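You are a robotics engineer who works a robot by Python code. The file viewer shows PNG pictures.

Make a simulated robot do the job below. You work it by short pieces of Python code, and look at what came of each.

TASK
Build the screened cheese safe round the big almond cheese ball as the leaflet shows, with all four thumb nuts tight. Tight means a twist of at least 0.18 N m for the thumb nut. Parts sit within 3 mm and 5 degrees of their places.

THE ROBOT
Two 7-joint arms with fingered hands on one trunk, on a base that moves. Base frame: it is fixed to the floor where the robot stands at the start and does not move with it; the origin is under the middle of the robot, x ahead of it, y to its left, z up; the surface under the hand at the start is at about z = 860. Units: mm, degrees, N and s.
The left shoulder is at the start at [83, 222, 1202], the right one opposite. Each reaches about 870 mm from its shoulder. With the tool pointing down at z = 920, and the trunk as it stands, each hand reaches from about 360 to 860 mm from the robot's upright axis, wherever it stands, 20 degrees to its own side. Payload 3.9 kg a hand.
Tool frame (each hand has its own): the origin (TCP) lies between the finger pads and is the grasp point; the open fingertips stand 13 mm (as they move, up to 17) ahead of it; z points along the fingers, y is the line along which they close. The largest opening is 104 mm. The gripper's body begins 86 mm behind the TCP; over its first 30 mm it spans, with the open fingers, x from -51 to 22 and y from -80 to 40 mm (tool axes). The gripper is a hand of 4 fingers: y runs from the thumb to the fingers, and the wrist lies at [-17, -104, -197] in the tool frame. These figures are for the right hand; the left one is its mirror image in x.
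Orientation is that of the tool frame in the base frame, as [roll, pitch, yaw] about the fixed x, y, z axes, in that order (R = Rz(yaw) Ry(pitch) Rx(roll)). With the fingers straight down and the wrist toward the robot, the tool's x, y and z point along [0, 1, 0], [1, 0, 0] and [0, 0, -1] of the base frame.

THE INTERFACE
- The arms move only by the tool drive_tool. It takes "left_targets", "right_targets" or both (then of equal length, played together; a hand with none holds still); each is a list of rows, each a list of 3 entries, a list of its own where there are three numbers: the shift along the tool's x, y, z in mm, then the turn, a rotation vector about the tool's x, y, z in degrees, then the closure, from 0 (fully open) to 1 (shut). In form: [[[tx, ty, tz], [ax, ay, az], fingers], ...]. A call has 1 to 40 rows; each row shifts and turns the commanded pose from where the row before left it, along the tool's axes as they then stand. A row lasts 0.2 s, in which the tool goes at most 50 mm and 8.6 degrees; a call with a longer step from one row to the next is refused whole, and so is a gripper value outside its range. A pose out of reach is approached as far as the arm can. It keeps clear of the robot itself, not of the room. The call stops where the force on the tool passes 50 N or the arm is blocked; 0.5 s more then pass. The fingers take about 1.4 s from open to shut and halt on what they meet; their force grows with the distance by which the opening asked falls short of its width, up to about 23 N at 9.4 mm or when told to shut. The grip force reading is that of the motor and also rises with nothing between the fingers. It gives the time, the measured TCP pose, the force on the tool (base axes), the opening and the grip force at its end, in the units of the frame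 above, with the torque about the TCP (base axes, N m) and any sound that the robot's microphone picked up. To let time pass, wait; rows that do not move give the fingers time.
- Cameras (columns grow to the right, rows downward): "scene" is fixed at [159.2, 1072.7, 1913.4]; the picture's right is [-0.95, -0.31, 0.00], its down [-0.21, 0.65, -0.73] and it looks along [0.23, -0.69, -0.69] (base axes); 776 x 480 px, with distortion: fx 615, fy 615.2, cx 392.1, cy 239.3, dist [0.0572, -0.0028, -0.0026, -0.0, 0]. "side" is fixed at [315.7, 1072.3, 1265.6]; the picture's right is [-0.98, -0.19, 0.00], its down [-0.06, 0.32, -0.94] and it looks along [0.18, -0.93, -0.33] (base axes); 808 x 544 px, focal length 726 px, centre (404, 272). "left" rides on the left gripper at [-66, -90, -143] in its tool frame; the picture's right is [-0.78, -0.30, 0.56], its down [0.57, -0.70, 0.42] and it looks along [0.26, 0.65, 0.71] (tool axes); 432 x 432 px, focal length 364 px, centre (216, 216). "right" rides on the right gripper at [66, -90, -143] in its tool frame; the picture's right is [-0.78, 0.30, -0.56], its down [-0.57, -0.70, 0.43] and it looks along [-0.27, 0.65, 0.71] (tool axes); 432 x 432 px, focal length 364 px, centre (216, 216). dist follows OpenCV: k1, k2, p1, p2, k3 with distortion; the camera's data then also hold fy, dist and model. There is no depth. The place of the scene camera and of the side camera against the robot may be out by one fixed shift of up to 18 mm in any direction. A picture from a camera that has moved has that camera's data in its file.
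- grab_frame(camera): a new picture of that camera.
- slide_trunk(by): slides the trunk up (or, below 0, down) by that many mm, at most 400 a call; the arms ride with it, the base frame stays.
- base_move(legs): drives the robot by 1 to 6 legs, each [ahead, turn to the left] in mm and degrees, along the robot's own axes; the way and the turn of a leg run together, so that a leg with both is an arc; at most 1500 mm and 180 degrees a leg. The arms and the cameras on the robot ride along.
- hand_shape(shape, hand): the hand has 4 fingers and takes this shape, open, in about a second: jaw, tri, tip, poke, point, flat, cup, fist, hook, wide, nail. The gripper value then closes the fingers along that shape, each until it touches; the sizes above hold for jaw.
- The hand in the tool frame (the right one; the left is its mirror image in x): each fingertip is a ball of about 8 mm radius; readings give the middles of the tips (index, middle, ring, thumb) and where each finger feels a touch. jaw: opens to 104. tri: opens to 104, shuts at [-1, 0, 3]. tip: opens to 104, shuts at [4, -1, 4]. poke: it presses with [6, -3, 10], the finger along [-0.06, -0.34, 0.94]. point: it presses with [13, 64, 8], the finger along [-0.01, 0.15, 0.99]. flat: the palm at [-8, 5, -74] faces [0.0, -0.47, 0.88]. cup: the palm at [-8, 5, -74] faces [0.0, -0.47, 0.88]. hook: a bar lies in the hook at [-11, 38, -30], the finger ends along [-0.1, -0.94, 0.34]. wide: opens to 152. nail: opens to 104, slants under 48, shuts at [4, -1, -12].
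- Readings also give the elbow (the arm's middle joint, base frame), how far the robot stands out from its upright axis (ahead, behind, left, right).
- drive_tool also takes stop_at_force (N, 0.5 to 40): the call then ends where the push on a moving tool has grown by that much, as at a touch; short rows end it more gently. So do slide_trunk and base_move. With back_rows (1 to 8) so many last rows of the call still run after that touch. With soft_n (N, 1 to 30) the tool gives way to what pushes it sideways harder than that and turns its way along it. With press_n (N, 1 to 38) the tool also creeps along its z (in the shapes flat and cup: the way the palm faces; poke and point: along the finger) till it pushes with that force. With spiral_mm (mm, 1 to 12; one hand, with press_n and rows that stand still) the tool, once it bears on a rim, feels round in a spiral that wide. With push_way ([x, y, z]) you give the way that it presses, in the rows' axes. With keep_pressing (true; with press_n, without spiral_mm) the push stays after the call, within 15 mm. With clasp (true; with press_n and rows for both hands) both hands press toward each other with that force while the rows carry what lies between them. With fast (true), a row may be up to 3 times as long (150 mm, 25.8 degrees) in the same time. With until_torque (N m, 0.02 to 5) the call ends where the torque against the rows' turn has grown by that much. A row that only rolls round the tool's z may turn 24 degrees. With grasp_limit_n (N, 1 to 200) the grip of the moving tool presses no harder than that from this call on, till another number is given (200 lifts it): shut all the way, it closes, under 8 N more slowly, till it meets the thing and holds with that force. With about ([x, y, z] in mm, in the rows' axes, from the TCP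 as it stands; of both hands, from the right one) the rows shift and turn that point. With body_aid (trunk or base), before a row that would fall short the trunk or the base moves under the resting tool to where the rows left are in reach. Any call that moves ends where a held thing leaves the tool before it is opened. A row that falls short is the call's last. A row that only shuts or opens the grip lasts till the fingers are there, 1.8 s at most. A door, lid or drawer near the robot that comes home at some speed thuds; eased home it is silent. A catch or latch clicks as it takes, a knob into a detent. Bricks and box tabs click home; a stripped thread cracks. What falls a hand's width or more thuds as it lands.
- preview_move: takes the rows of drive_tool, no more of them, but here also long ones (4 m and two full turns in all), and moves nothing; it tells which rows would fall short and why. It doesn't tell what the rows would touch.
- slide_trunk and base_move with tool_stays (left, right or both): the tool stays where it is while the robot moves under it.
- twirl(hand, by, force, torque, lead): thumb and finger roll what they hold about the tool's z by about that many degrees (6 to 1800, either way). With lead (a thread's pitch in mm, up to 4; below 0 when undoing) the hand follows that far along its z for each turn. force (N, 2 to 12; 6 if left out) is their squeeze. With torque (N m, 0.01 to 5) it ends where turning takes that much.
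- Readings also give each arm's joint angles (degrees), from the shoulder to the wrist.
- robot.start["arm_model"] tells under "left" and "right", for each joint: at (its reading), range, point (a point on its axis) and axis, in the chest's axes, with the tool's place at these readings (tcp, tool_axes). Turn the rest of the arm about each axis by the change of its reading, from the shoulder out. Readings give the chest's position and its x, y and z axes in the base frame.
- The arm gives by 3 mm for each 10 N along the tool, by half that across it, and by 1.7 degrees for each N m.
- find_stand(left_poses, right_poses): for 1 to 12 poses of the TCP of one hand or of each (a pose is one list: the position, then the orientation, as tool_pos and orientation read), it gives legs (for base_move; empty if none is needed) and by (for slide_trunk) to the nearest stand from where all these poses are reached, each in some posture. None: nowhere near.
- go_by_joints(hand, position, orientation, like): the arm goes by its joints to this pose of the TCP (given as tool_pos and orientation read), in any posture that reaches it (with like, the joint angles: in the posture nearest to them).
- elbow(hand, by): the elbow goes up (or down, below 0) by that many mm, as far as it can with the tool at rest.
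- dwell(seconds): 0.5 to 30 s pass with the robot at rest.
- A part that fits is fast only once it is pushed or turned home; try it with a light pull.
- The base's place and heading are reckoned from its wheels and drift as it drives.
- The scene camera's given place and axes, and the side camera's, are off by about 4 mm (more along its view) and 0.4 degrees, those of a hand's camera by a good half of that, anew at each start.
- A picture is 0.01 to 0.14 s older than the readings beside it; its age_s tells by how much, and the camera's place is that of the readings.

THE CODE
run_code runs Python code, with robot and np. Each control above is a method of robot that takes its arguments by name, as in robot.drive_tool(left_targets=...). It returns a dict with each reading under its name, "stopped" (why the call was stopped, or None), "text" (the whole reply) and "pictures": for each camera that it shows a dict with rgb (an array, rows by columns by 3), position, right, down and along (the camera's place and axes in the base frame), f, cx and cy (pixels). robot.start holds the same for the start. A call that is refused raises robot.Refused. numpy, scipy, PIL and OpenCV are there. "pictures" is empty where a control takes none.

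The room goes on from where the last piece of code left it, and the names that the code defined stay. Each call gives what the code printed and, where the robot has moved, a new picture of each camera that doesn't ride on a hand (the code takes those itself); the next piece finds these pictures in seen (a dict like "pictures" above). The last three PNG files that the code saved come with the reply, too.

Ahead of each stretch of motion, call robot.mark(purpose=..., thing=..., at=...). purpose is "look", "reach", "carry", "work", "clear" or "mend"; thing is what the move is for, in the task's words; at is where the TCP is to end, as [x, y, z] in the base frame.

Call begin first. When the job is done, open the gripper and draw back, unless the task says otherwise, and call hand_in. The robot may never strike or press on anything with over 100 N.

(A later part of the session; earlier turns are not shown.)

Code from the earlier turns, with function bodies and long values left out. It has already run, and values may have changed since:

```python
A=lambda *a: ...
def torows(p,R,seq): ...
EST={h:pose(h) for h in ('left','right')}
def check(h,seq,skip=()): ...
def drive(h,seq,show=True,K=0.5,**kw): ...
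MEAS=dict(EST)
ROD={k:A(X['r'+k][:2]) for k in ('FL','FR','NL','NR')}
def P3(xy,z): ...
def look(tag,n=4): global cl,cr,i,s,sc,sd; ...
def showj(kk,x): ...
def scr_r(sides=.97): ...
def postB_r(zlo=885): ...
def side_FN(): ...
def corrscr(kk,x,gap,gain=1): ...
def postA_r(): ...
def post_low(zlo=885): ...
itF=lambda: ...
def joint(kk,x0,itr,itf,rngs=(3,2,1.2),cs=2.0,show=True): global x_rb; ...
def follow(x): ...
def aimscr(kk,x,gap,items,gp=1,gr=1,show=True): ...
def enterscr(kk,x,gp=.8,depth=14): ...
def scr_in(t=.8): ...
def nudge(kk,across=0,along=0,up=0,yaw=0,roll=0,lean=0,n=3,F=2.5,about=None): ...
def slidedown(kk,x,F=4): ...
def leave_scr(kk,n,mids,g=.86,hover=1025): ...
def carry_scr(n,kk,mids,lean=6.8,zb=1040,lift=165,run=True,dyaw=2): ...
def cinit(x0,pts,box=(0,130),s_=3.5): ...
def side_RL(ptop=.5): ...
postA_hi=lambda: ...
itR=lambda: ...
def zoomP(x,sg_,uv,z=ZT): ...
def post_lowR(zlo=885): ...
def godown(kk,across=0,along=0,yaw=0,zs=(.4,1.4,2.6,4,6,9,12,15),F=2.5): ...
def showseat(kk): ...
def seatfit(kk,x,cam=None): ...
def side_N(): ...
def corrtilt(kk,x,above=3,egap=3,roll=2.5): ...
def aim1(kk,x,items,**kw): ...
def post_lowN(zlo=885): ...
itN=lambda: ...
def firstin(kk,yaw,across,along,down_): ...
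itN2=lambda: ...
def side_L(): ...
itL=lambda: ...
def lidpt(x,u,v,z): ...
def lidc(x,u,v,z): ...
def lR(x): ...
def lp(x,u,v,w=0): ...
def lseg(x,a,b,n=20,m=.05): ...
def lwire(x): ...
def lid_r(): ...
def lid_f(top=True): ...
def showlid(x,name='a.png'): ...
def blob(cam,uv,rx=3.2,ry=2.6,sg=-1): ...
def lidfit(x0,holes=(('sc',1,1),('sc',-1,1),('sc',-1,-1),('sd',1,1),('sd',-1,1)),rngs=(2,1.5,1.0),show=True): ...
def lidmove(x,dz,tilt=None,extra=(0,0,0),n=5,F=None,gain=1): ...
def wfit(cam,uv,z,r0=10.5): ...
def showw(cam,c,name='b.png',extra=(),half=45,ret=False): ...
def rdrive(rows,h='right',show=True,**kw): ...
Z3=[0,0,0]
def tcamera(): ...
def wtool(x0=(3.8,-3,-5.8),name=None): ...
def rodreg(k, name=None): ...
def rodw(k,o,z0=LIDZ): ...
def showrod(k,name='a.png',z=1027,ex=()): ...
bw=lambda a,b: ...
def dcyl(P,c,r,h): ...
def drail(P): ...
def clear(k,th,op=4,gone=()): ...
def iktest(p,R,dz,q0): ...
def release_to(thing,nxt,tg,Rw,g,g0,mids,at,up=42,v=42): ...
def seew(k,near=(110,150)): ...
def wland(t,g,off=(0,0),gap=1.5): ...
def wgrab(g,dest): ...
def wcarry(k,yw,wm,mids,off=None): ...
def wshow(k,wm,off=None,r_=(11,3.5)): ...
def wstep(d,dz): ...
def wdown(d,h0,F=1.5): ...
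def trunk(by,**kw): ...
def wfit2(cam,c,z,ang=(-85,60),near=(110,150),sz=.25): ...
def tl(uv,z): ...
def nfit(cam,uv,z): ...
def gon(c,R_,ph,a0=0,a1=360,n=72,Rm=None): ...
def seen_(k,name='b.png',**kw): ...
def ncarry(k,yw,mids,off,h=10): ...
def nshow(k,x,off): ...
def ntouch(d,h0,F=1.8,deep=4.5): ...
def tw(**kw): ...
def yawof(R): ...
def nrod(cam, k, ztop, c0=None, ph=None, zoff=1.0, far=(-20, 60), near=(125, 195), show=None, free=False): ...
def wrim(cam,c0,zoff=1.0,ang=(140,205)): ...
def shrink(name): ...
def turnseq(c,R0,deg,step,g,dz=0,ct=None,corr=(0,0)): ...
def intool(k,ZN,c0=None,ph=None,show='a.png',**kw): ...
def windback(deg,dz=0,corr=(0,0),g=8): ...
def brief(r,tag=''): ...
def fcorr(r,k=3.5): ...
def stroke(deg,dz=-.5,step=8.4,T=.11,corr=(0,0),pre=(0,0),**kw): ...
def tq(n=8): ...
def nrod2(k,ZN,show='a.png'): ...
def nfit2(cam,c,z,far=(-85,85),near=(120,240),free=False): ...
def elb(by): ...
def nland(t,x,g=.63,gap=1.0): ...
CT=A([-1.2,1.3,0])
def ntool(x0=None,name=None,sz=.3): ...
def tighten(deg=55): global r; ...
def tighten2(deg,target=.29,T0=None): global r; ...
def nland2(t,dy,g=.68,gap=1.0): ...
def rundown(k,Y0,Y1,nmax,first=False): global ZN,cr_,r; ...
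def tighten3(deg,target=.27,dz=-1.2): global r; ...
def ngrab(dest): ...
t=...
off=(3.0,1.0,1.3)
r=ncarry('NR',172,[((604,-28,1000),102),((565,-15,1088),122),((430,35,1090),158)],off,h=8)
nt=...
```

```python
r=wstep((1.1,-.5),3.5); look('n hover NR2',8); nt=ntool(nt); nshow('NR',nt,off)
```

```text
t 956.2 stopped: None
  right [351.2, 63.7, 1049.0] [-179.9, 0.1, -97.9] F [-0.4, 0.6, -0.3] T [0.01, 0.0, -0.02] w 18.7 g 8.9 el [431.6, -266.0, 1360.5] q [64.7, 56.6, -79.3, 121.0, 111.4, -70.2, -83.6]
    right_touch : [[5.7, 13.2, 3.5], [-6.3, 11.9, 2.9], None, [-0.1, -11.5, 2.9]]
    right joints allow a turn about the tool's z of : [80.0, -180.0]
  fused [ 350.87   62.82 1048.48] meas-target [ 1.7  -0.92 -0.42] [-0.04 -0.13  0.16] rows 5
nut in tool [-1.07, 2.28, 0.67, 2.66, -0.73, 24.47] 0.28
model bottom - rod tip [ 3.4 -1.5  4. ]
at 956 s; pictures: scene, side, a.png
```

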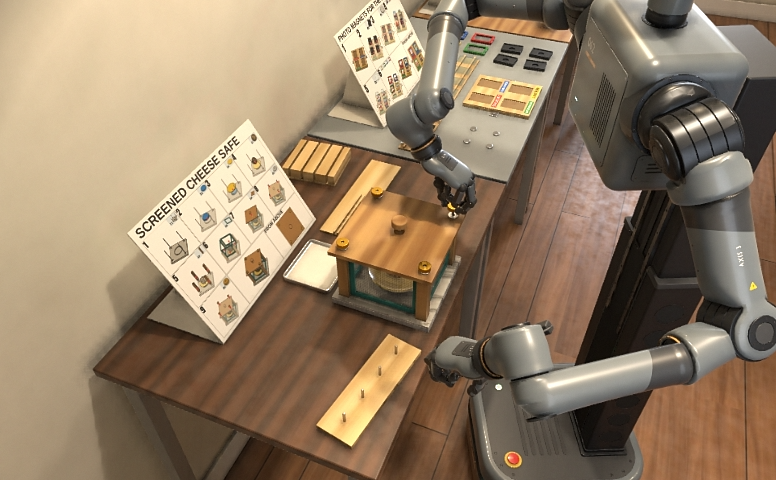

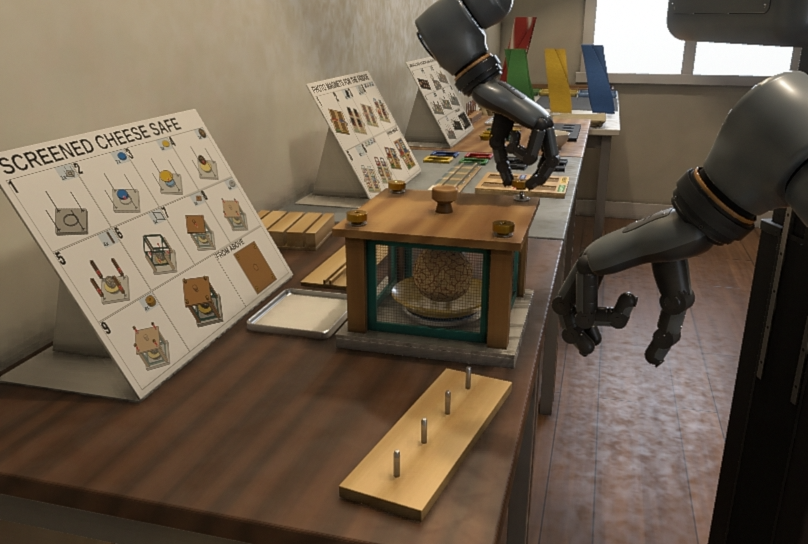

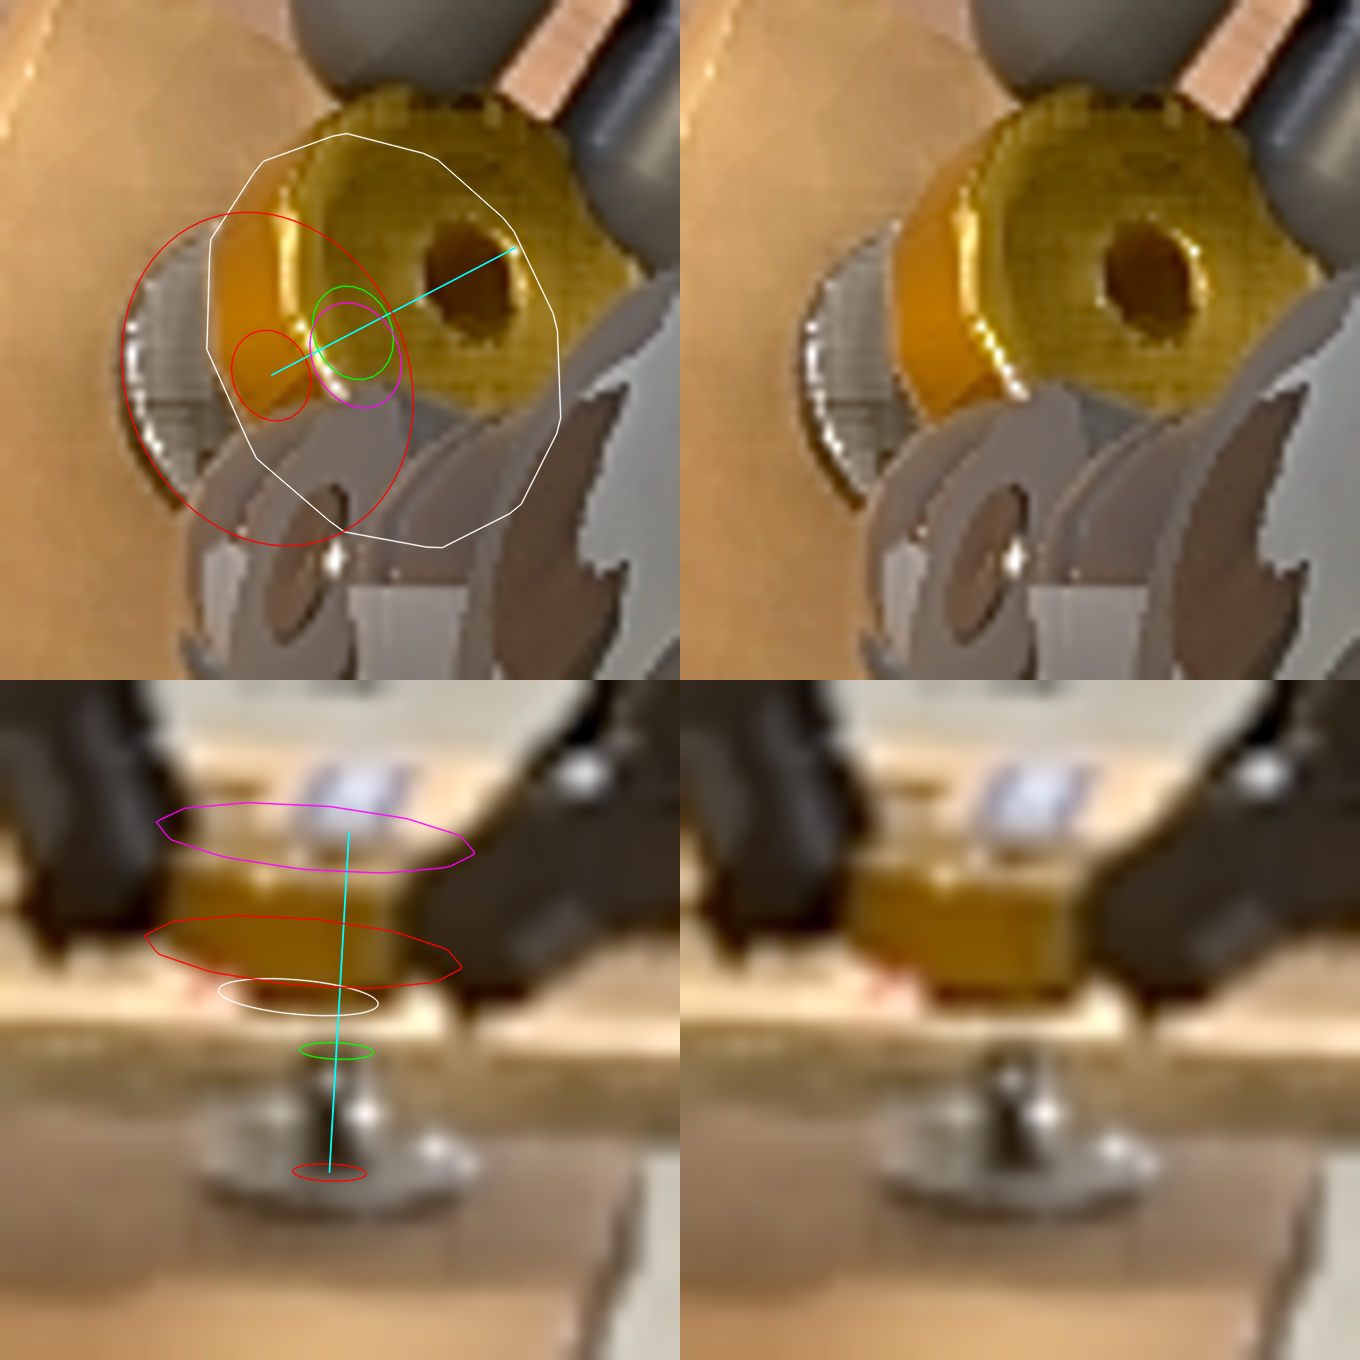

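```python
r=wstep((-1.4,.4),1.5); look('n hover NR3',8); nt=ntool(nt); nshow('NR',nt,off)
```

```text
t 957.3 stopped: None
  right [347.4, 64.0, 1045.8] [-179.9, 0.1, -97.9] F [-0.5, 0.0, -1.8] T [-0.02, 0.02, 0.0] w 18.4 g 8.9 el [431.6, -266.0, 1360.5] q [64.6, 56.5, -79.3, 121.4, 111.1, -69.9, -83.1]
    right_touch : [[5.5, 12.9, 4.1], [-7.4, 13.1, 3.1], None, [0.1, -11.2, 2.9]]
    right joints allow a turn about the tool's z of : [80.0, -180.0]
  fused [ 347.38   63.47 1046.9 ] meas-target [-0.39 -0.67 -0.5 ] [-0.02 -0.14  0.16] rows 5
nut in tool [-1.06, 2.27, 0.71, 2.83, -0.55, 24.27] 0.26
model bottom - rod tip [-0.1 -0.9  2.4]
at 957 s; pictures: scene, side, a.png
```

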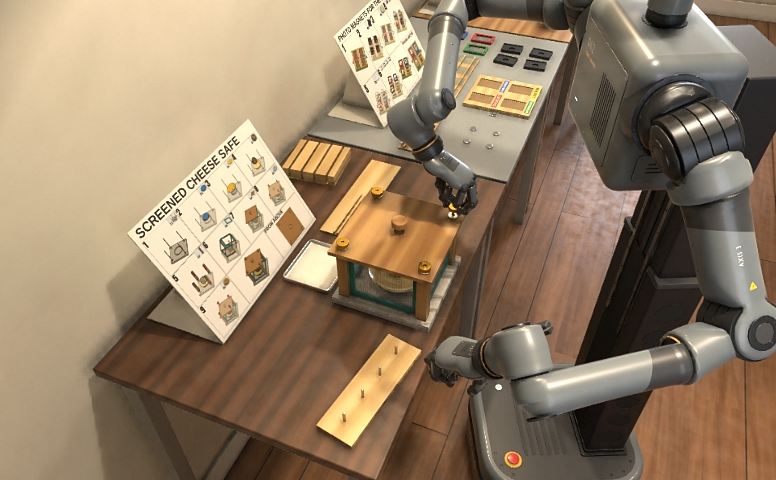

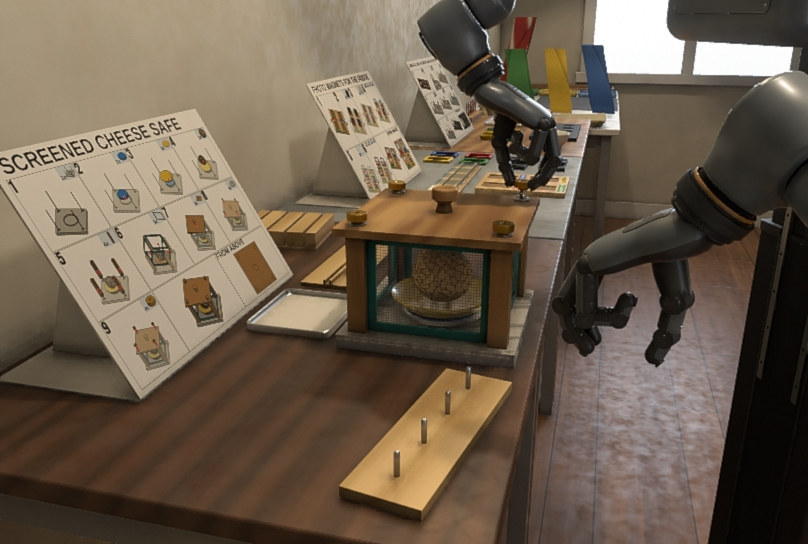

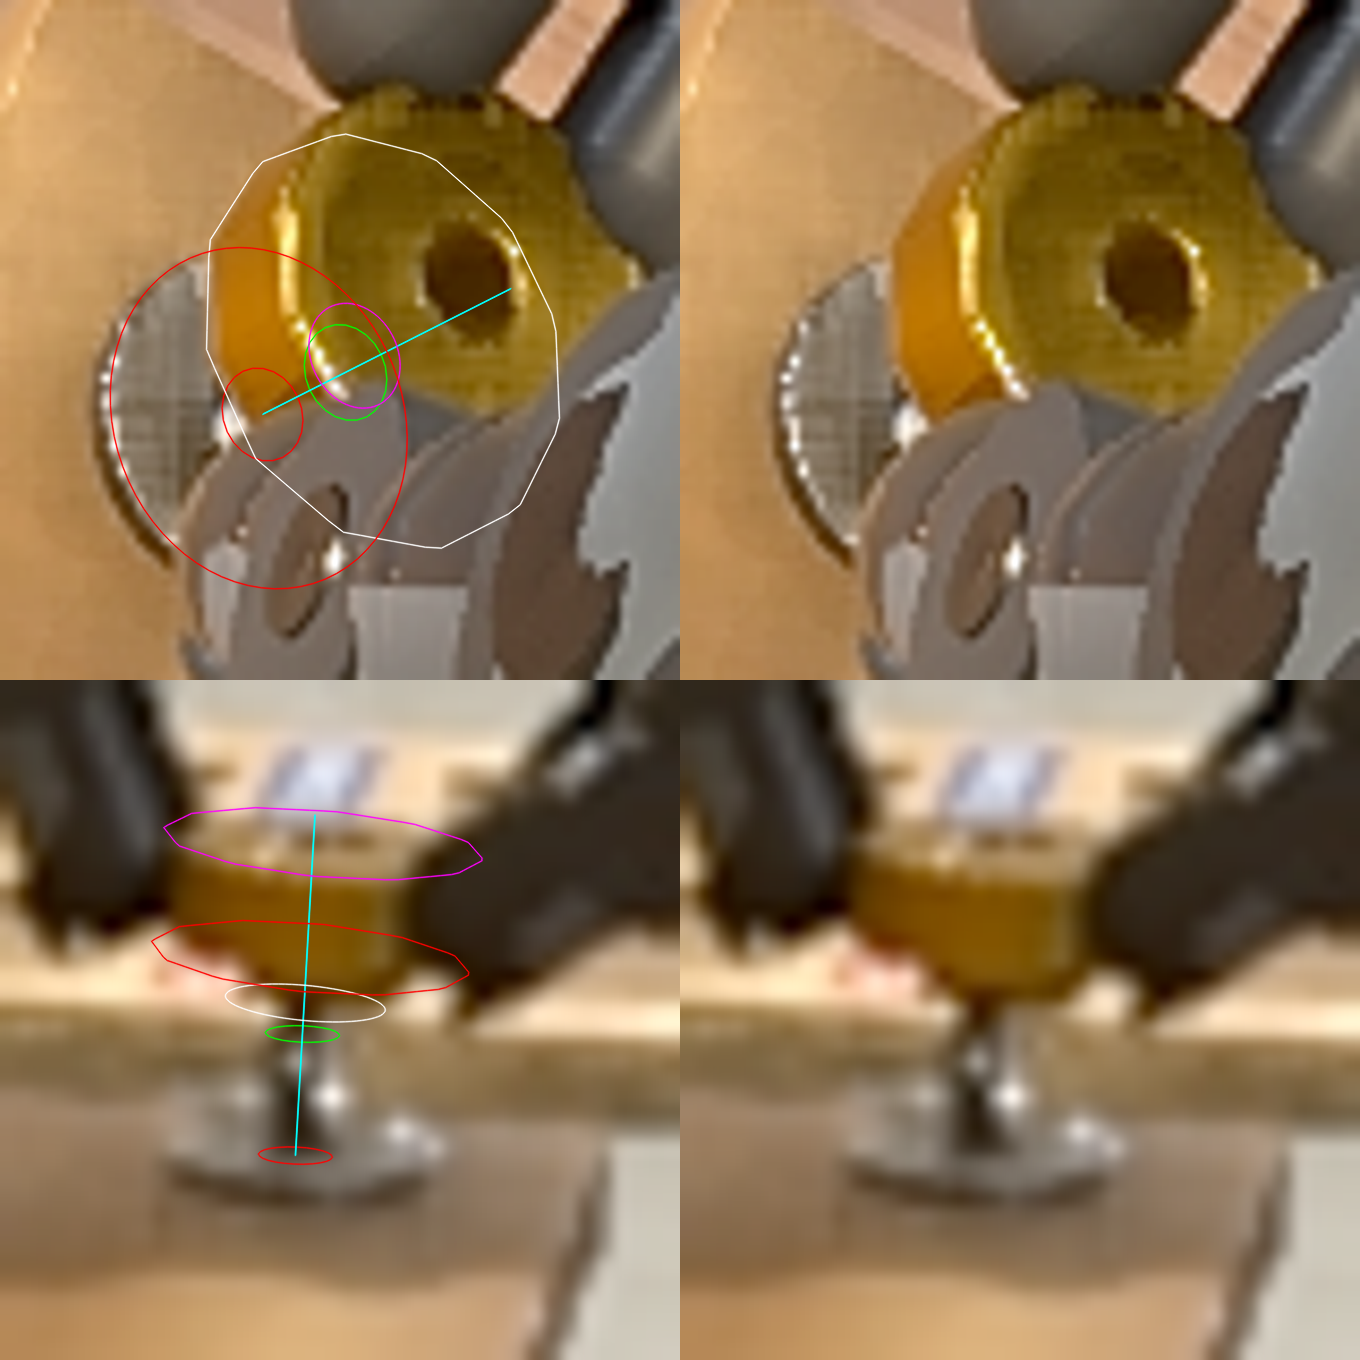

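```python
p0,R0=EST['right']; z0=MEAS['right'][0][2]; d=A([-.8,.25,0])
seq=[(p0+d*a-A([0,0,z]),R0,1) for a,z in [(1,-.6),(1,.5),(1,1.3),(1,1.8),(1,2.3),(1,3),(1,4),(1,5),(1,6),(1,7),(1,8),(1,9),(1,10)]]
r=drive('right',seq,K=0,stop_at_force=2.4); print('sank',z0-MEAS['right'][0][2]); look('n on NR',8); nt=ntool(nt); nshow('NR',nt,off)
```

```text
t 959.1 stopped: stopped in row 7 (right hand): the force on the tool changed by as much as was asked; the commanded pose now lies on the row's line, as far along as the tool got
  right [346.7, 61.9, 1045.7] [-179.9, 0.1, -97.9] F [-0.8, -0.1, 2.2] T [-0.03, 0.0, 0.02] w 16.3 g 9.0 el [432.2, -266.5, 1358.8] q [64.4, 56.5, -79.4, 121.3, 110.8, -69.8, -83.2]
    right_touch : [[5.2, 13.4, 3.4], [-7.6, 12.6, 3.1], None, [0.3, -10.4, 3.1]]
    right joints allow a turn about the tool's z of : [80.0, -180.0]
    stopped in row 7 (right hand) : the force on the tool changed by as much as was asked; the commanded pose now lies on the row's line, as far along as the tool got
  fused [ 346.52   62.46 1046.09] meas-target [-0.45 -1.94  8.69] [ 0.02 -0.08  0.15] rows 13
sank 0.8148055245908381
nut in tool [-0.88, 3.29, 0.73, 4.34, -3.95, 8.38] 0.38
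model bottom - rod tip [-1.5 -1.2  1.6]
at 959 s; pictures: scene, side, a.png
```

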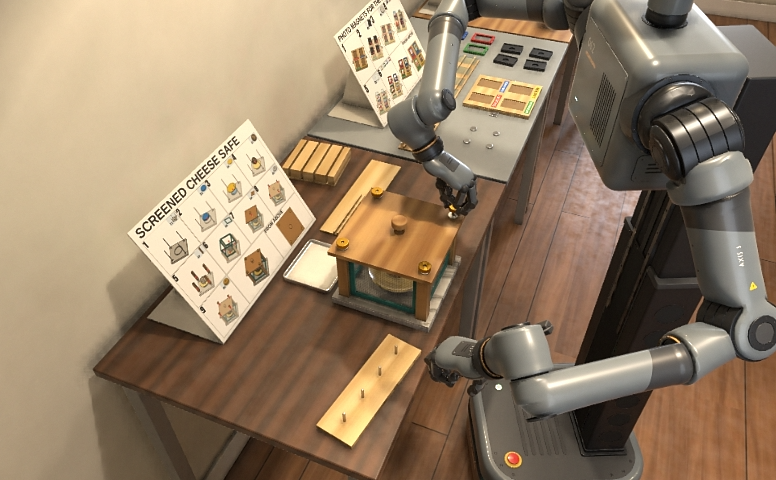

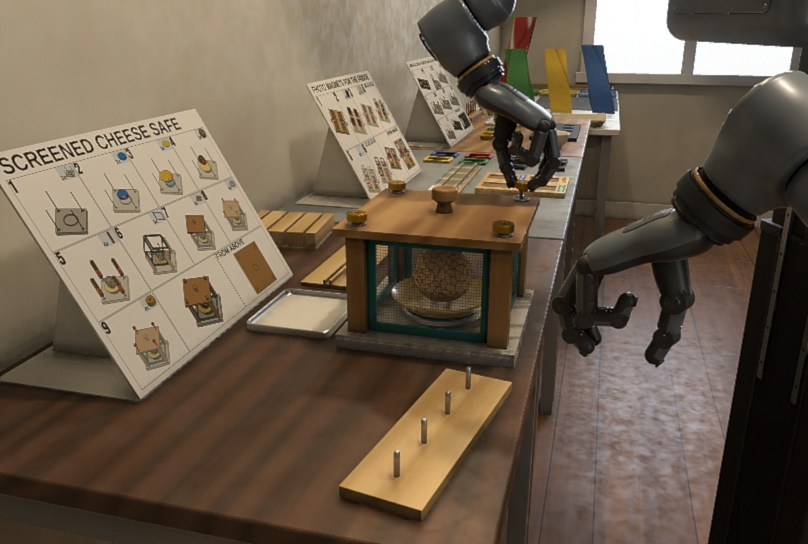

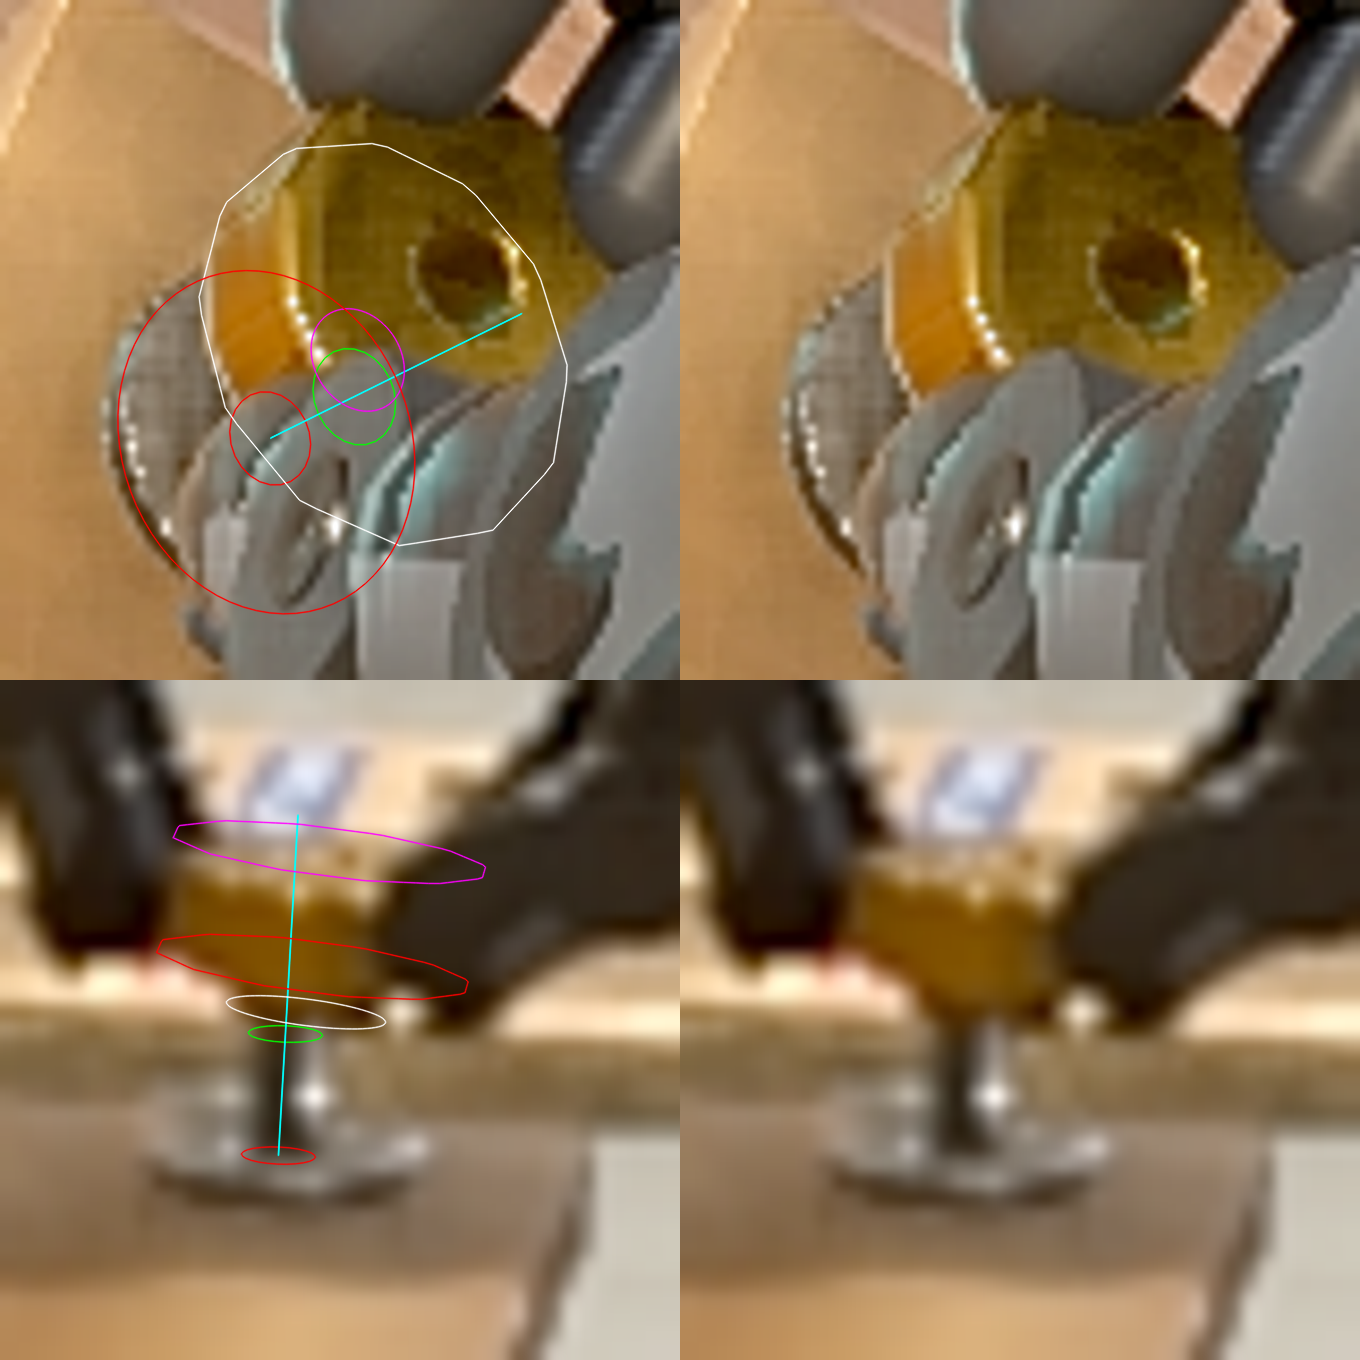

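```python
p0,R0=EST['right']; z0=MEAS['right'][0][2]; pm0=MEAS['right'][0].copy(); d=A([.8,.7,0])
seq=[(p0+d*a-A([0,0,z]),R0,1) for a,z in [(.35,-.2),(.7,-.3),(1,-.2),(1,0)]]
r=drive('right',seq,K=0,stop_at_force=3); print('moved',MEAS['right'][0]-pm0); look('n on NR2',8); nt=ntool(nt); nshow('NR',nt,off)
```

```text
t 960.4 stopped: None
  right [349.8, 64.9, 1044.9] [-179.9, 0.1, -97.9] F [-0.6, -0.1, -0.7] T [-0.01, -0.01, 0.0] w 15.3 g 9.4 el [431.4, -267.7, 1360.4] q [64.5, 56.2, -79.4, 120.8, 110.9, -70.0, -83.4]
    right_touch : [[4.7, 12.6, 2.7], [-7.8, 11.4, 2.2], None, [0.7, -10.6, 3.3]]
    right joints allow a turn about the tool's z of : [120.0, -180.0]
  fused [ 349.34   63.71 1045.56] meas-target [ 2.03  0.55 -0.52] [-0.02 -0.03  0.  ] rows 4
moved [ 2.8  1.2 -0.5]
nut in tool [-1.01, 2.82, 0.76, 0.98, -2.32, 15.65] 0.33
model bottom - rod tip [ 1.  -0.1  1. ]
at 960 s; pictures: scene, side, a.png
```

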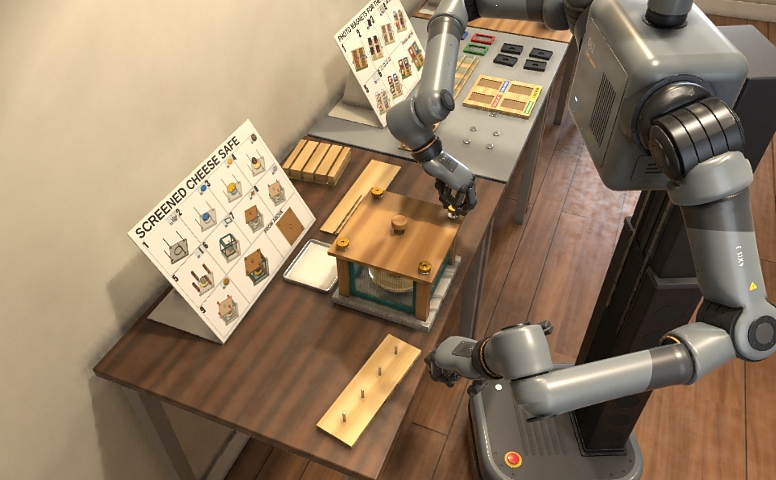

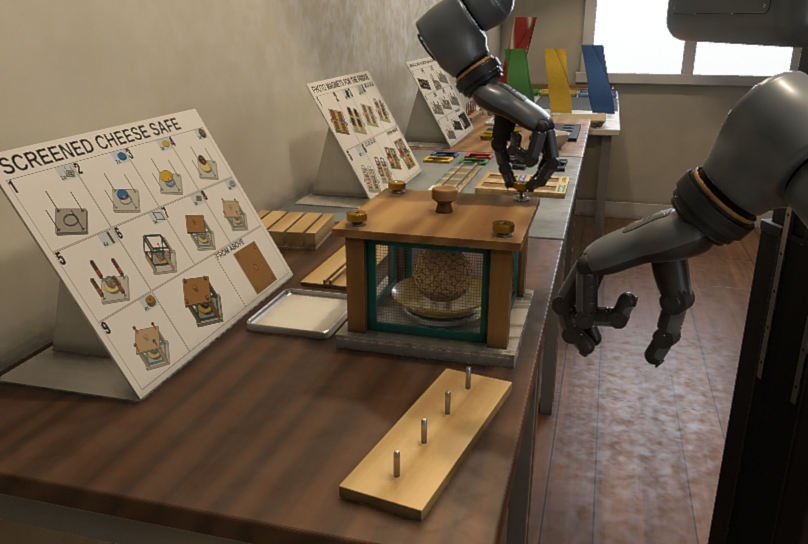

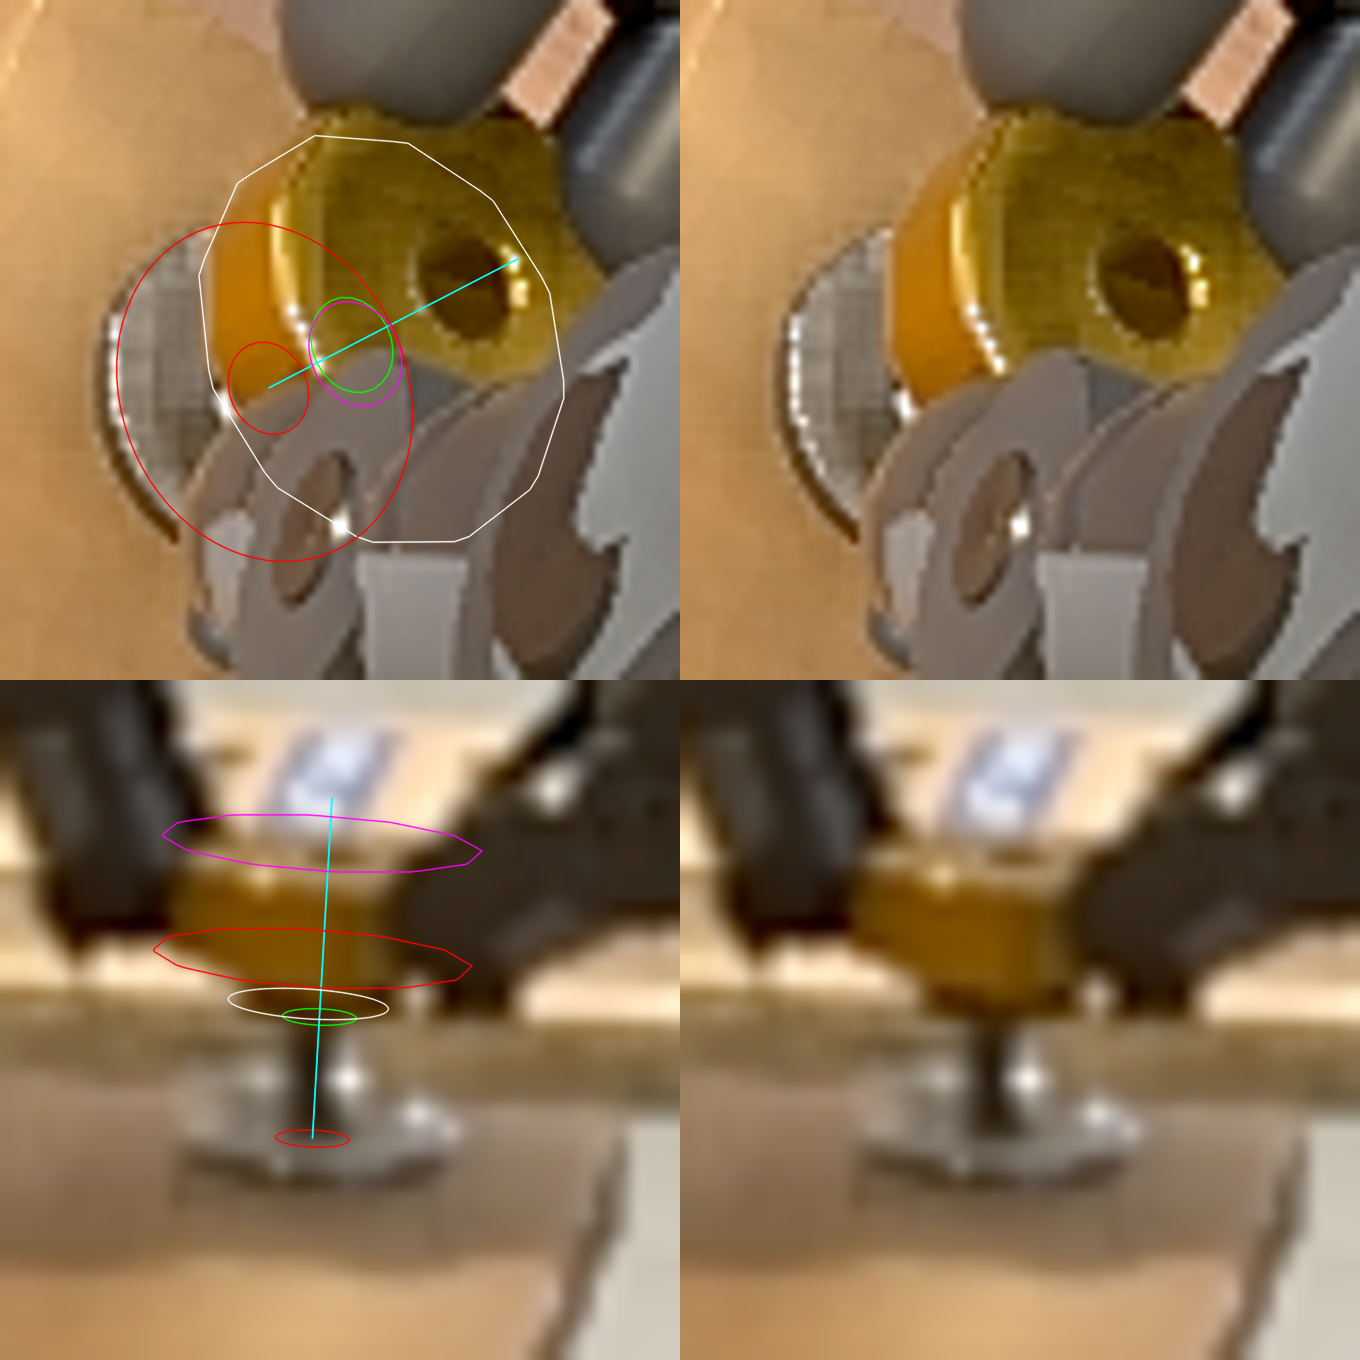

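```python
p0,R0=EST['right']; z0=MEAS['right'][0][2]
seq=[(p0-A([0,0,z]),R0,1) for z in (.8,1.7,2.7,3.7,4.7,5.7,6.7,7.7,8.5)]
r=drive('right',seq,K=0,stop_at_force=2.4); print('sank',z0-MEAS['right'][0][2]); look('n on NR3',8); nt=ntool(nt); nshow('NR',nt,off)
```

```text
t 962.2 stopped: stopped in row 7 (right hand): the force on the tool changed by as much as was asked; the commanded pose now lies on the row's line, as far along as the tool got
  right [349.1, 64.0, 1040.3] [-179.9, 0.1, -97.9] F [0.8, 2.4, -0.9] T [-0.02, 0.02, 0.01] w 11.9 g 8.7 el [433.5, -264.4, 1353.5] q [63.9, 55.9, -79.7, 120.5, 110.3, -69.7, -83.7]
    right_touch : [[5.6, 11.1, 3.1], [-8.8, 11.0, 4.0], None, [-1.6, -10.2, 3.3]]
    right joints allow a turn about the tool's z of : [120.0, -190.0]
    stopped in row 7 (right hand) : the force on the tool changed by as much as was asked; the commanded pose now lies on the row's line, as far along as the tool got
  fused [ 349.34   64.13 1039.93] meas-target [2.02 0.97 2.35] [-0.02 -0.02  0.02] rows 9
sank 5.632200386004115
nut in tool [-1.45, 1.82, 0.78, 1.39, -3.52, 23.39] 0.35
model bottom - rod tip [ 2.1  0.8 -4.6]
at 962 s; pictures: scene, side, a.png
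```

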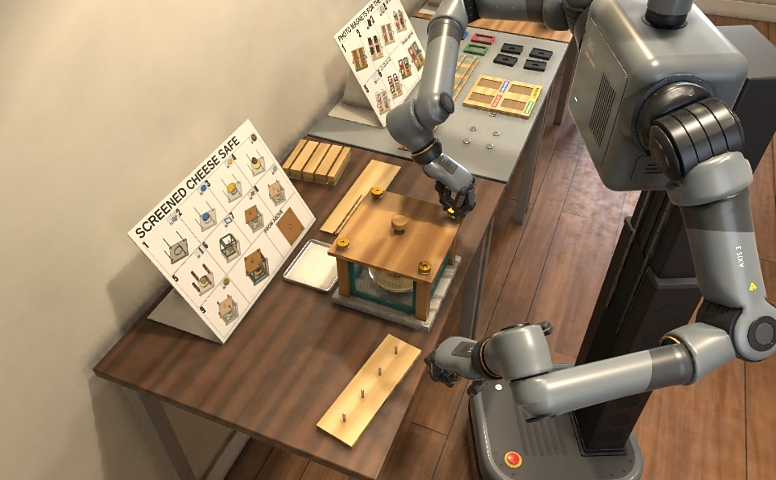

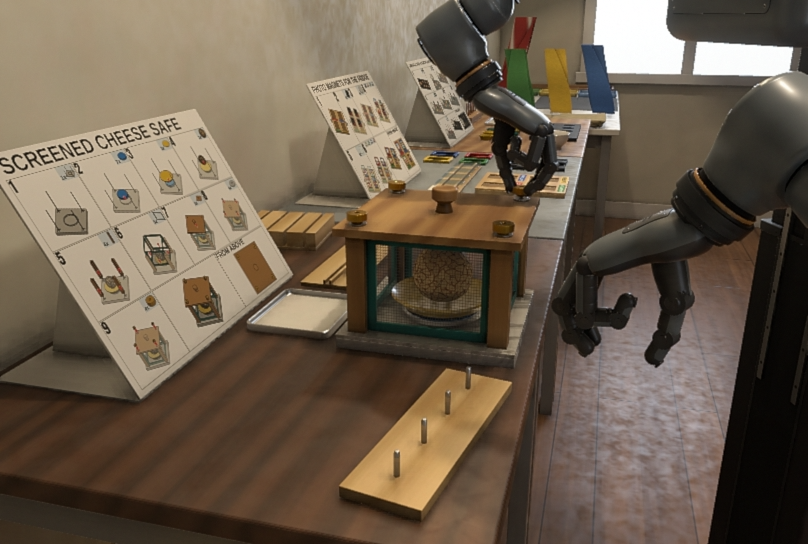

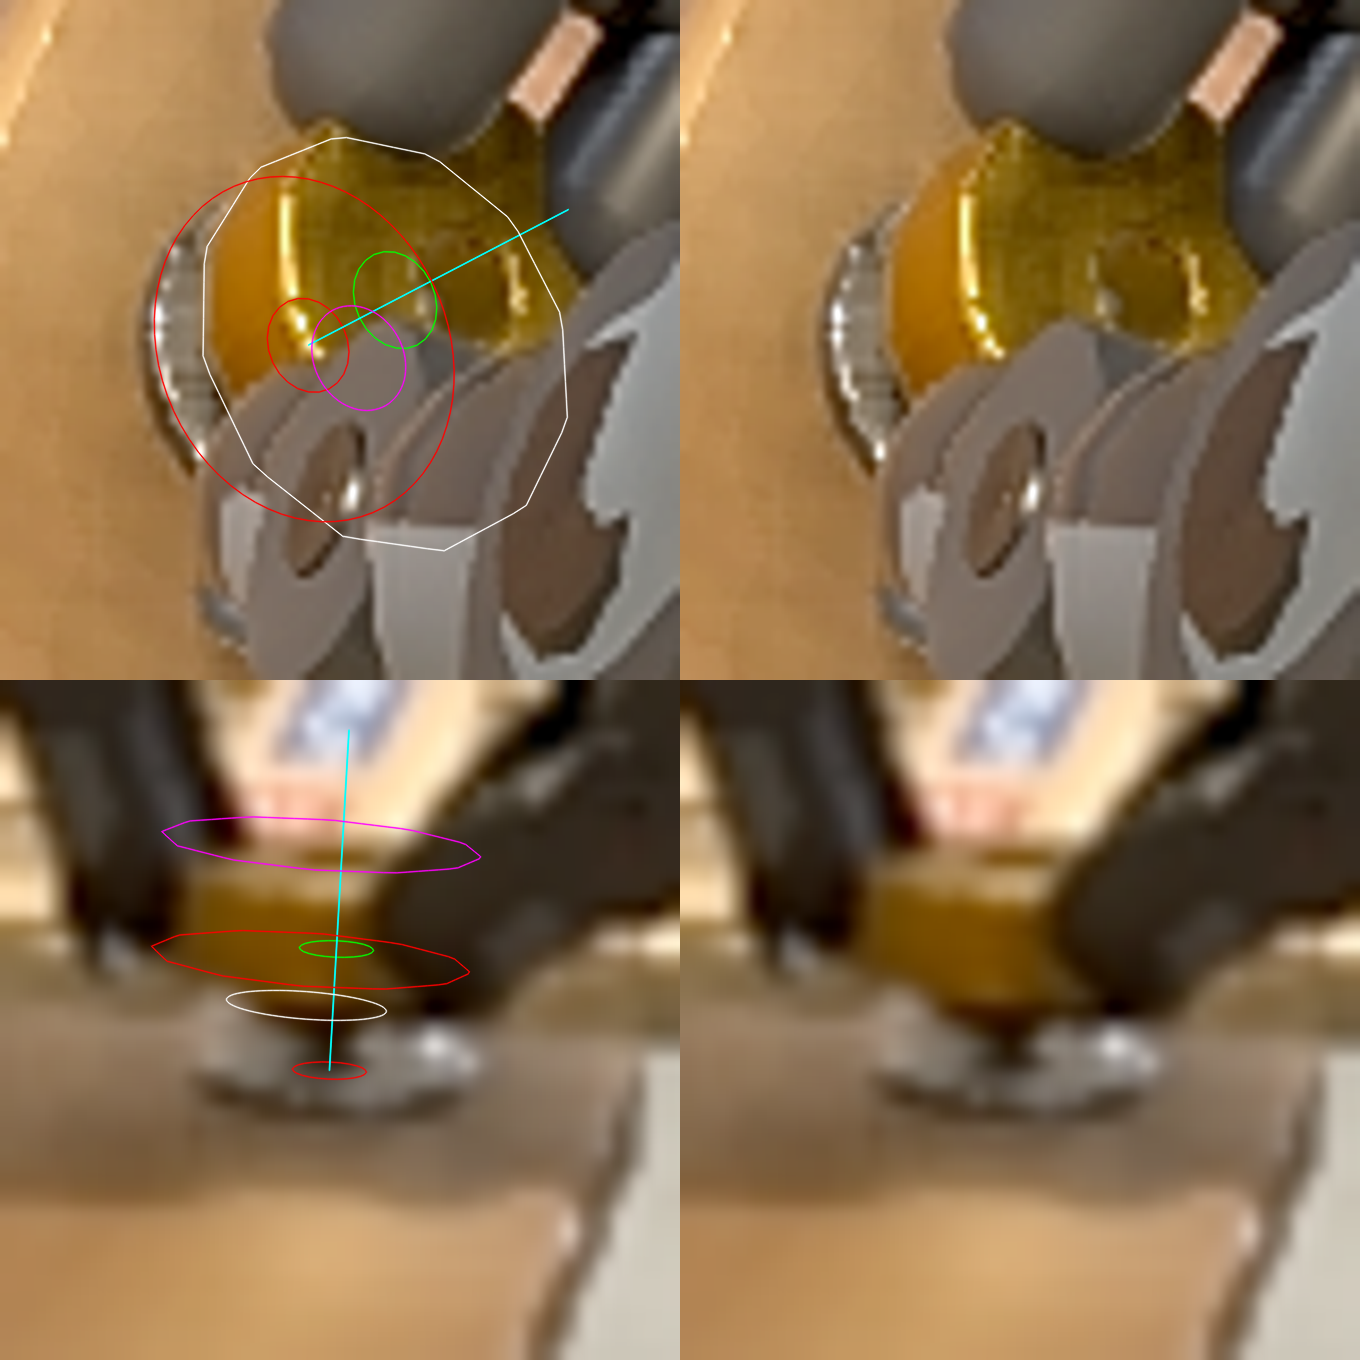

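```python
p0,R0=EST['right']; c=p0+R0.apply(CT)
pv=robot.preview_move(right_targets=torows(p0,R0,turnseq(c,R0,172-0,12.5,1)))['text']; print(pv[:600])
print(check('right',turnseq(c,R0,172,12.5,1),('rodNR',)))
robot.mark(purpose='work',thing='thumb nut',at=[348,65,1034])
if pv.startswith('every'):
    ZN=1039.2; y0=(yawof(R0)+90)%360-90
    r=stroke(y0-8,dz=-.9,pre=(.6,.7),step=12.5,fast=True); brief(r,'turn'); ZN-=(y0-8-6)/360; cr_=fcorr(r)*.5; print(r['right_joint angles'],r['right_elbow'])
    if not r['stopped']: why=rundown('NR',188,8,1); print(why)
    look('NR run',6); x=nrod2('NR',ZN,'a.png')
```

```text
every row is in reach
right fingertips at the last pose, as now bent (base frame): [[358.0, 75.0, 1038.0], [358.0, 56.0, 1037.0], [341.0, 37.0, 1105.0], [331.0, 67.0, 1038.0]]
({'upper': (322, 'other_upper'), 'fore': (154, 'knob'), 'hand': (92, 'knob'), 'cam': (145, 'lidR')}, np.float64(1.7), array([ 112.,   27., -135.,  143.,   41.,  -74.,  172.]))
turn t 966.9 stop None yaw 8.1 z 1039.5 F [1.7, 0.3, 0.4] T [0.03, 0.03, 0.0] w 9.3 g 9.2 [[6.6, 12.5, 3.9], [-8.7, 11.7, 6.0], None, [0.0, -9.9, 3.3]] {}
[-18.0, 12.1, -55.4, 130.5, -39.2, -89.9, 54.8] [82.7, -243.1, 1117.1]
grip t 972.4 stop None yaw -172.0 z 1039.1 F [-0.4, -0.2, 0.0] T [0.0, 0.0, -0.03] w 19.6 g 5.8 [[4.7, 13.2, 3.6], [-6.8, 13.7, 4.5], None, [0.0, -11.1, 2.4]] {}
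turn t 976.2 stop None yaw 8.0 z 1039.7 F [-2.4, -0.5, -0.2] T [0.02, 0.0, 0.04] w 16.4 g 8.3 [[3.6, 11.7, 4.7], [-7.1, 11.1, 4.8], None, [0.1, -11.0, 3.1]] {}
    ZN 1038.28 elbow [109.4, -257.2, 1114.1] q [-13.5, 16.3, -56.9, 131.1, -35.5, -92.9, 59.2]
None
  nut [348.64, 65.96, 16.1] 0.25 in tool [-1.7  2.4  2.5] yaw 8.0
at 976 s; pictures: scene, side, a.png
```

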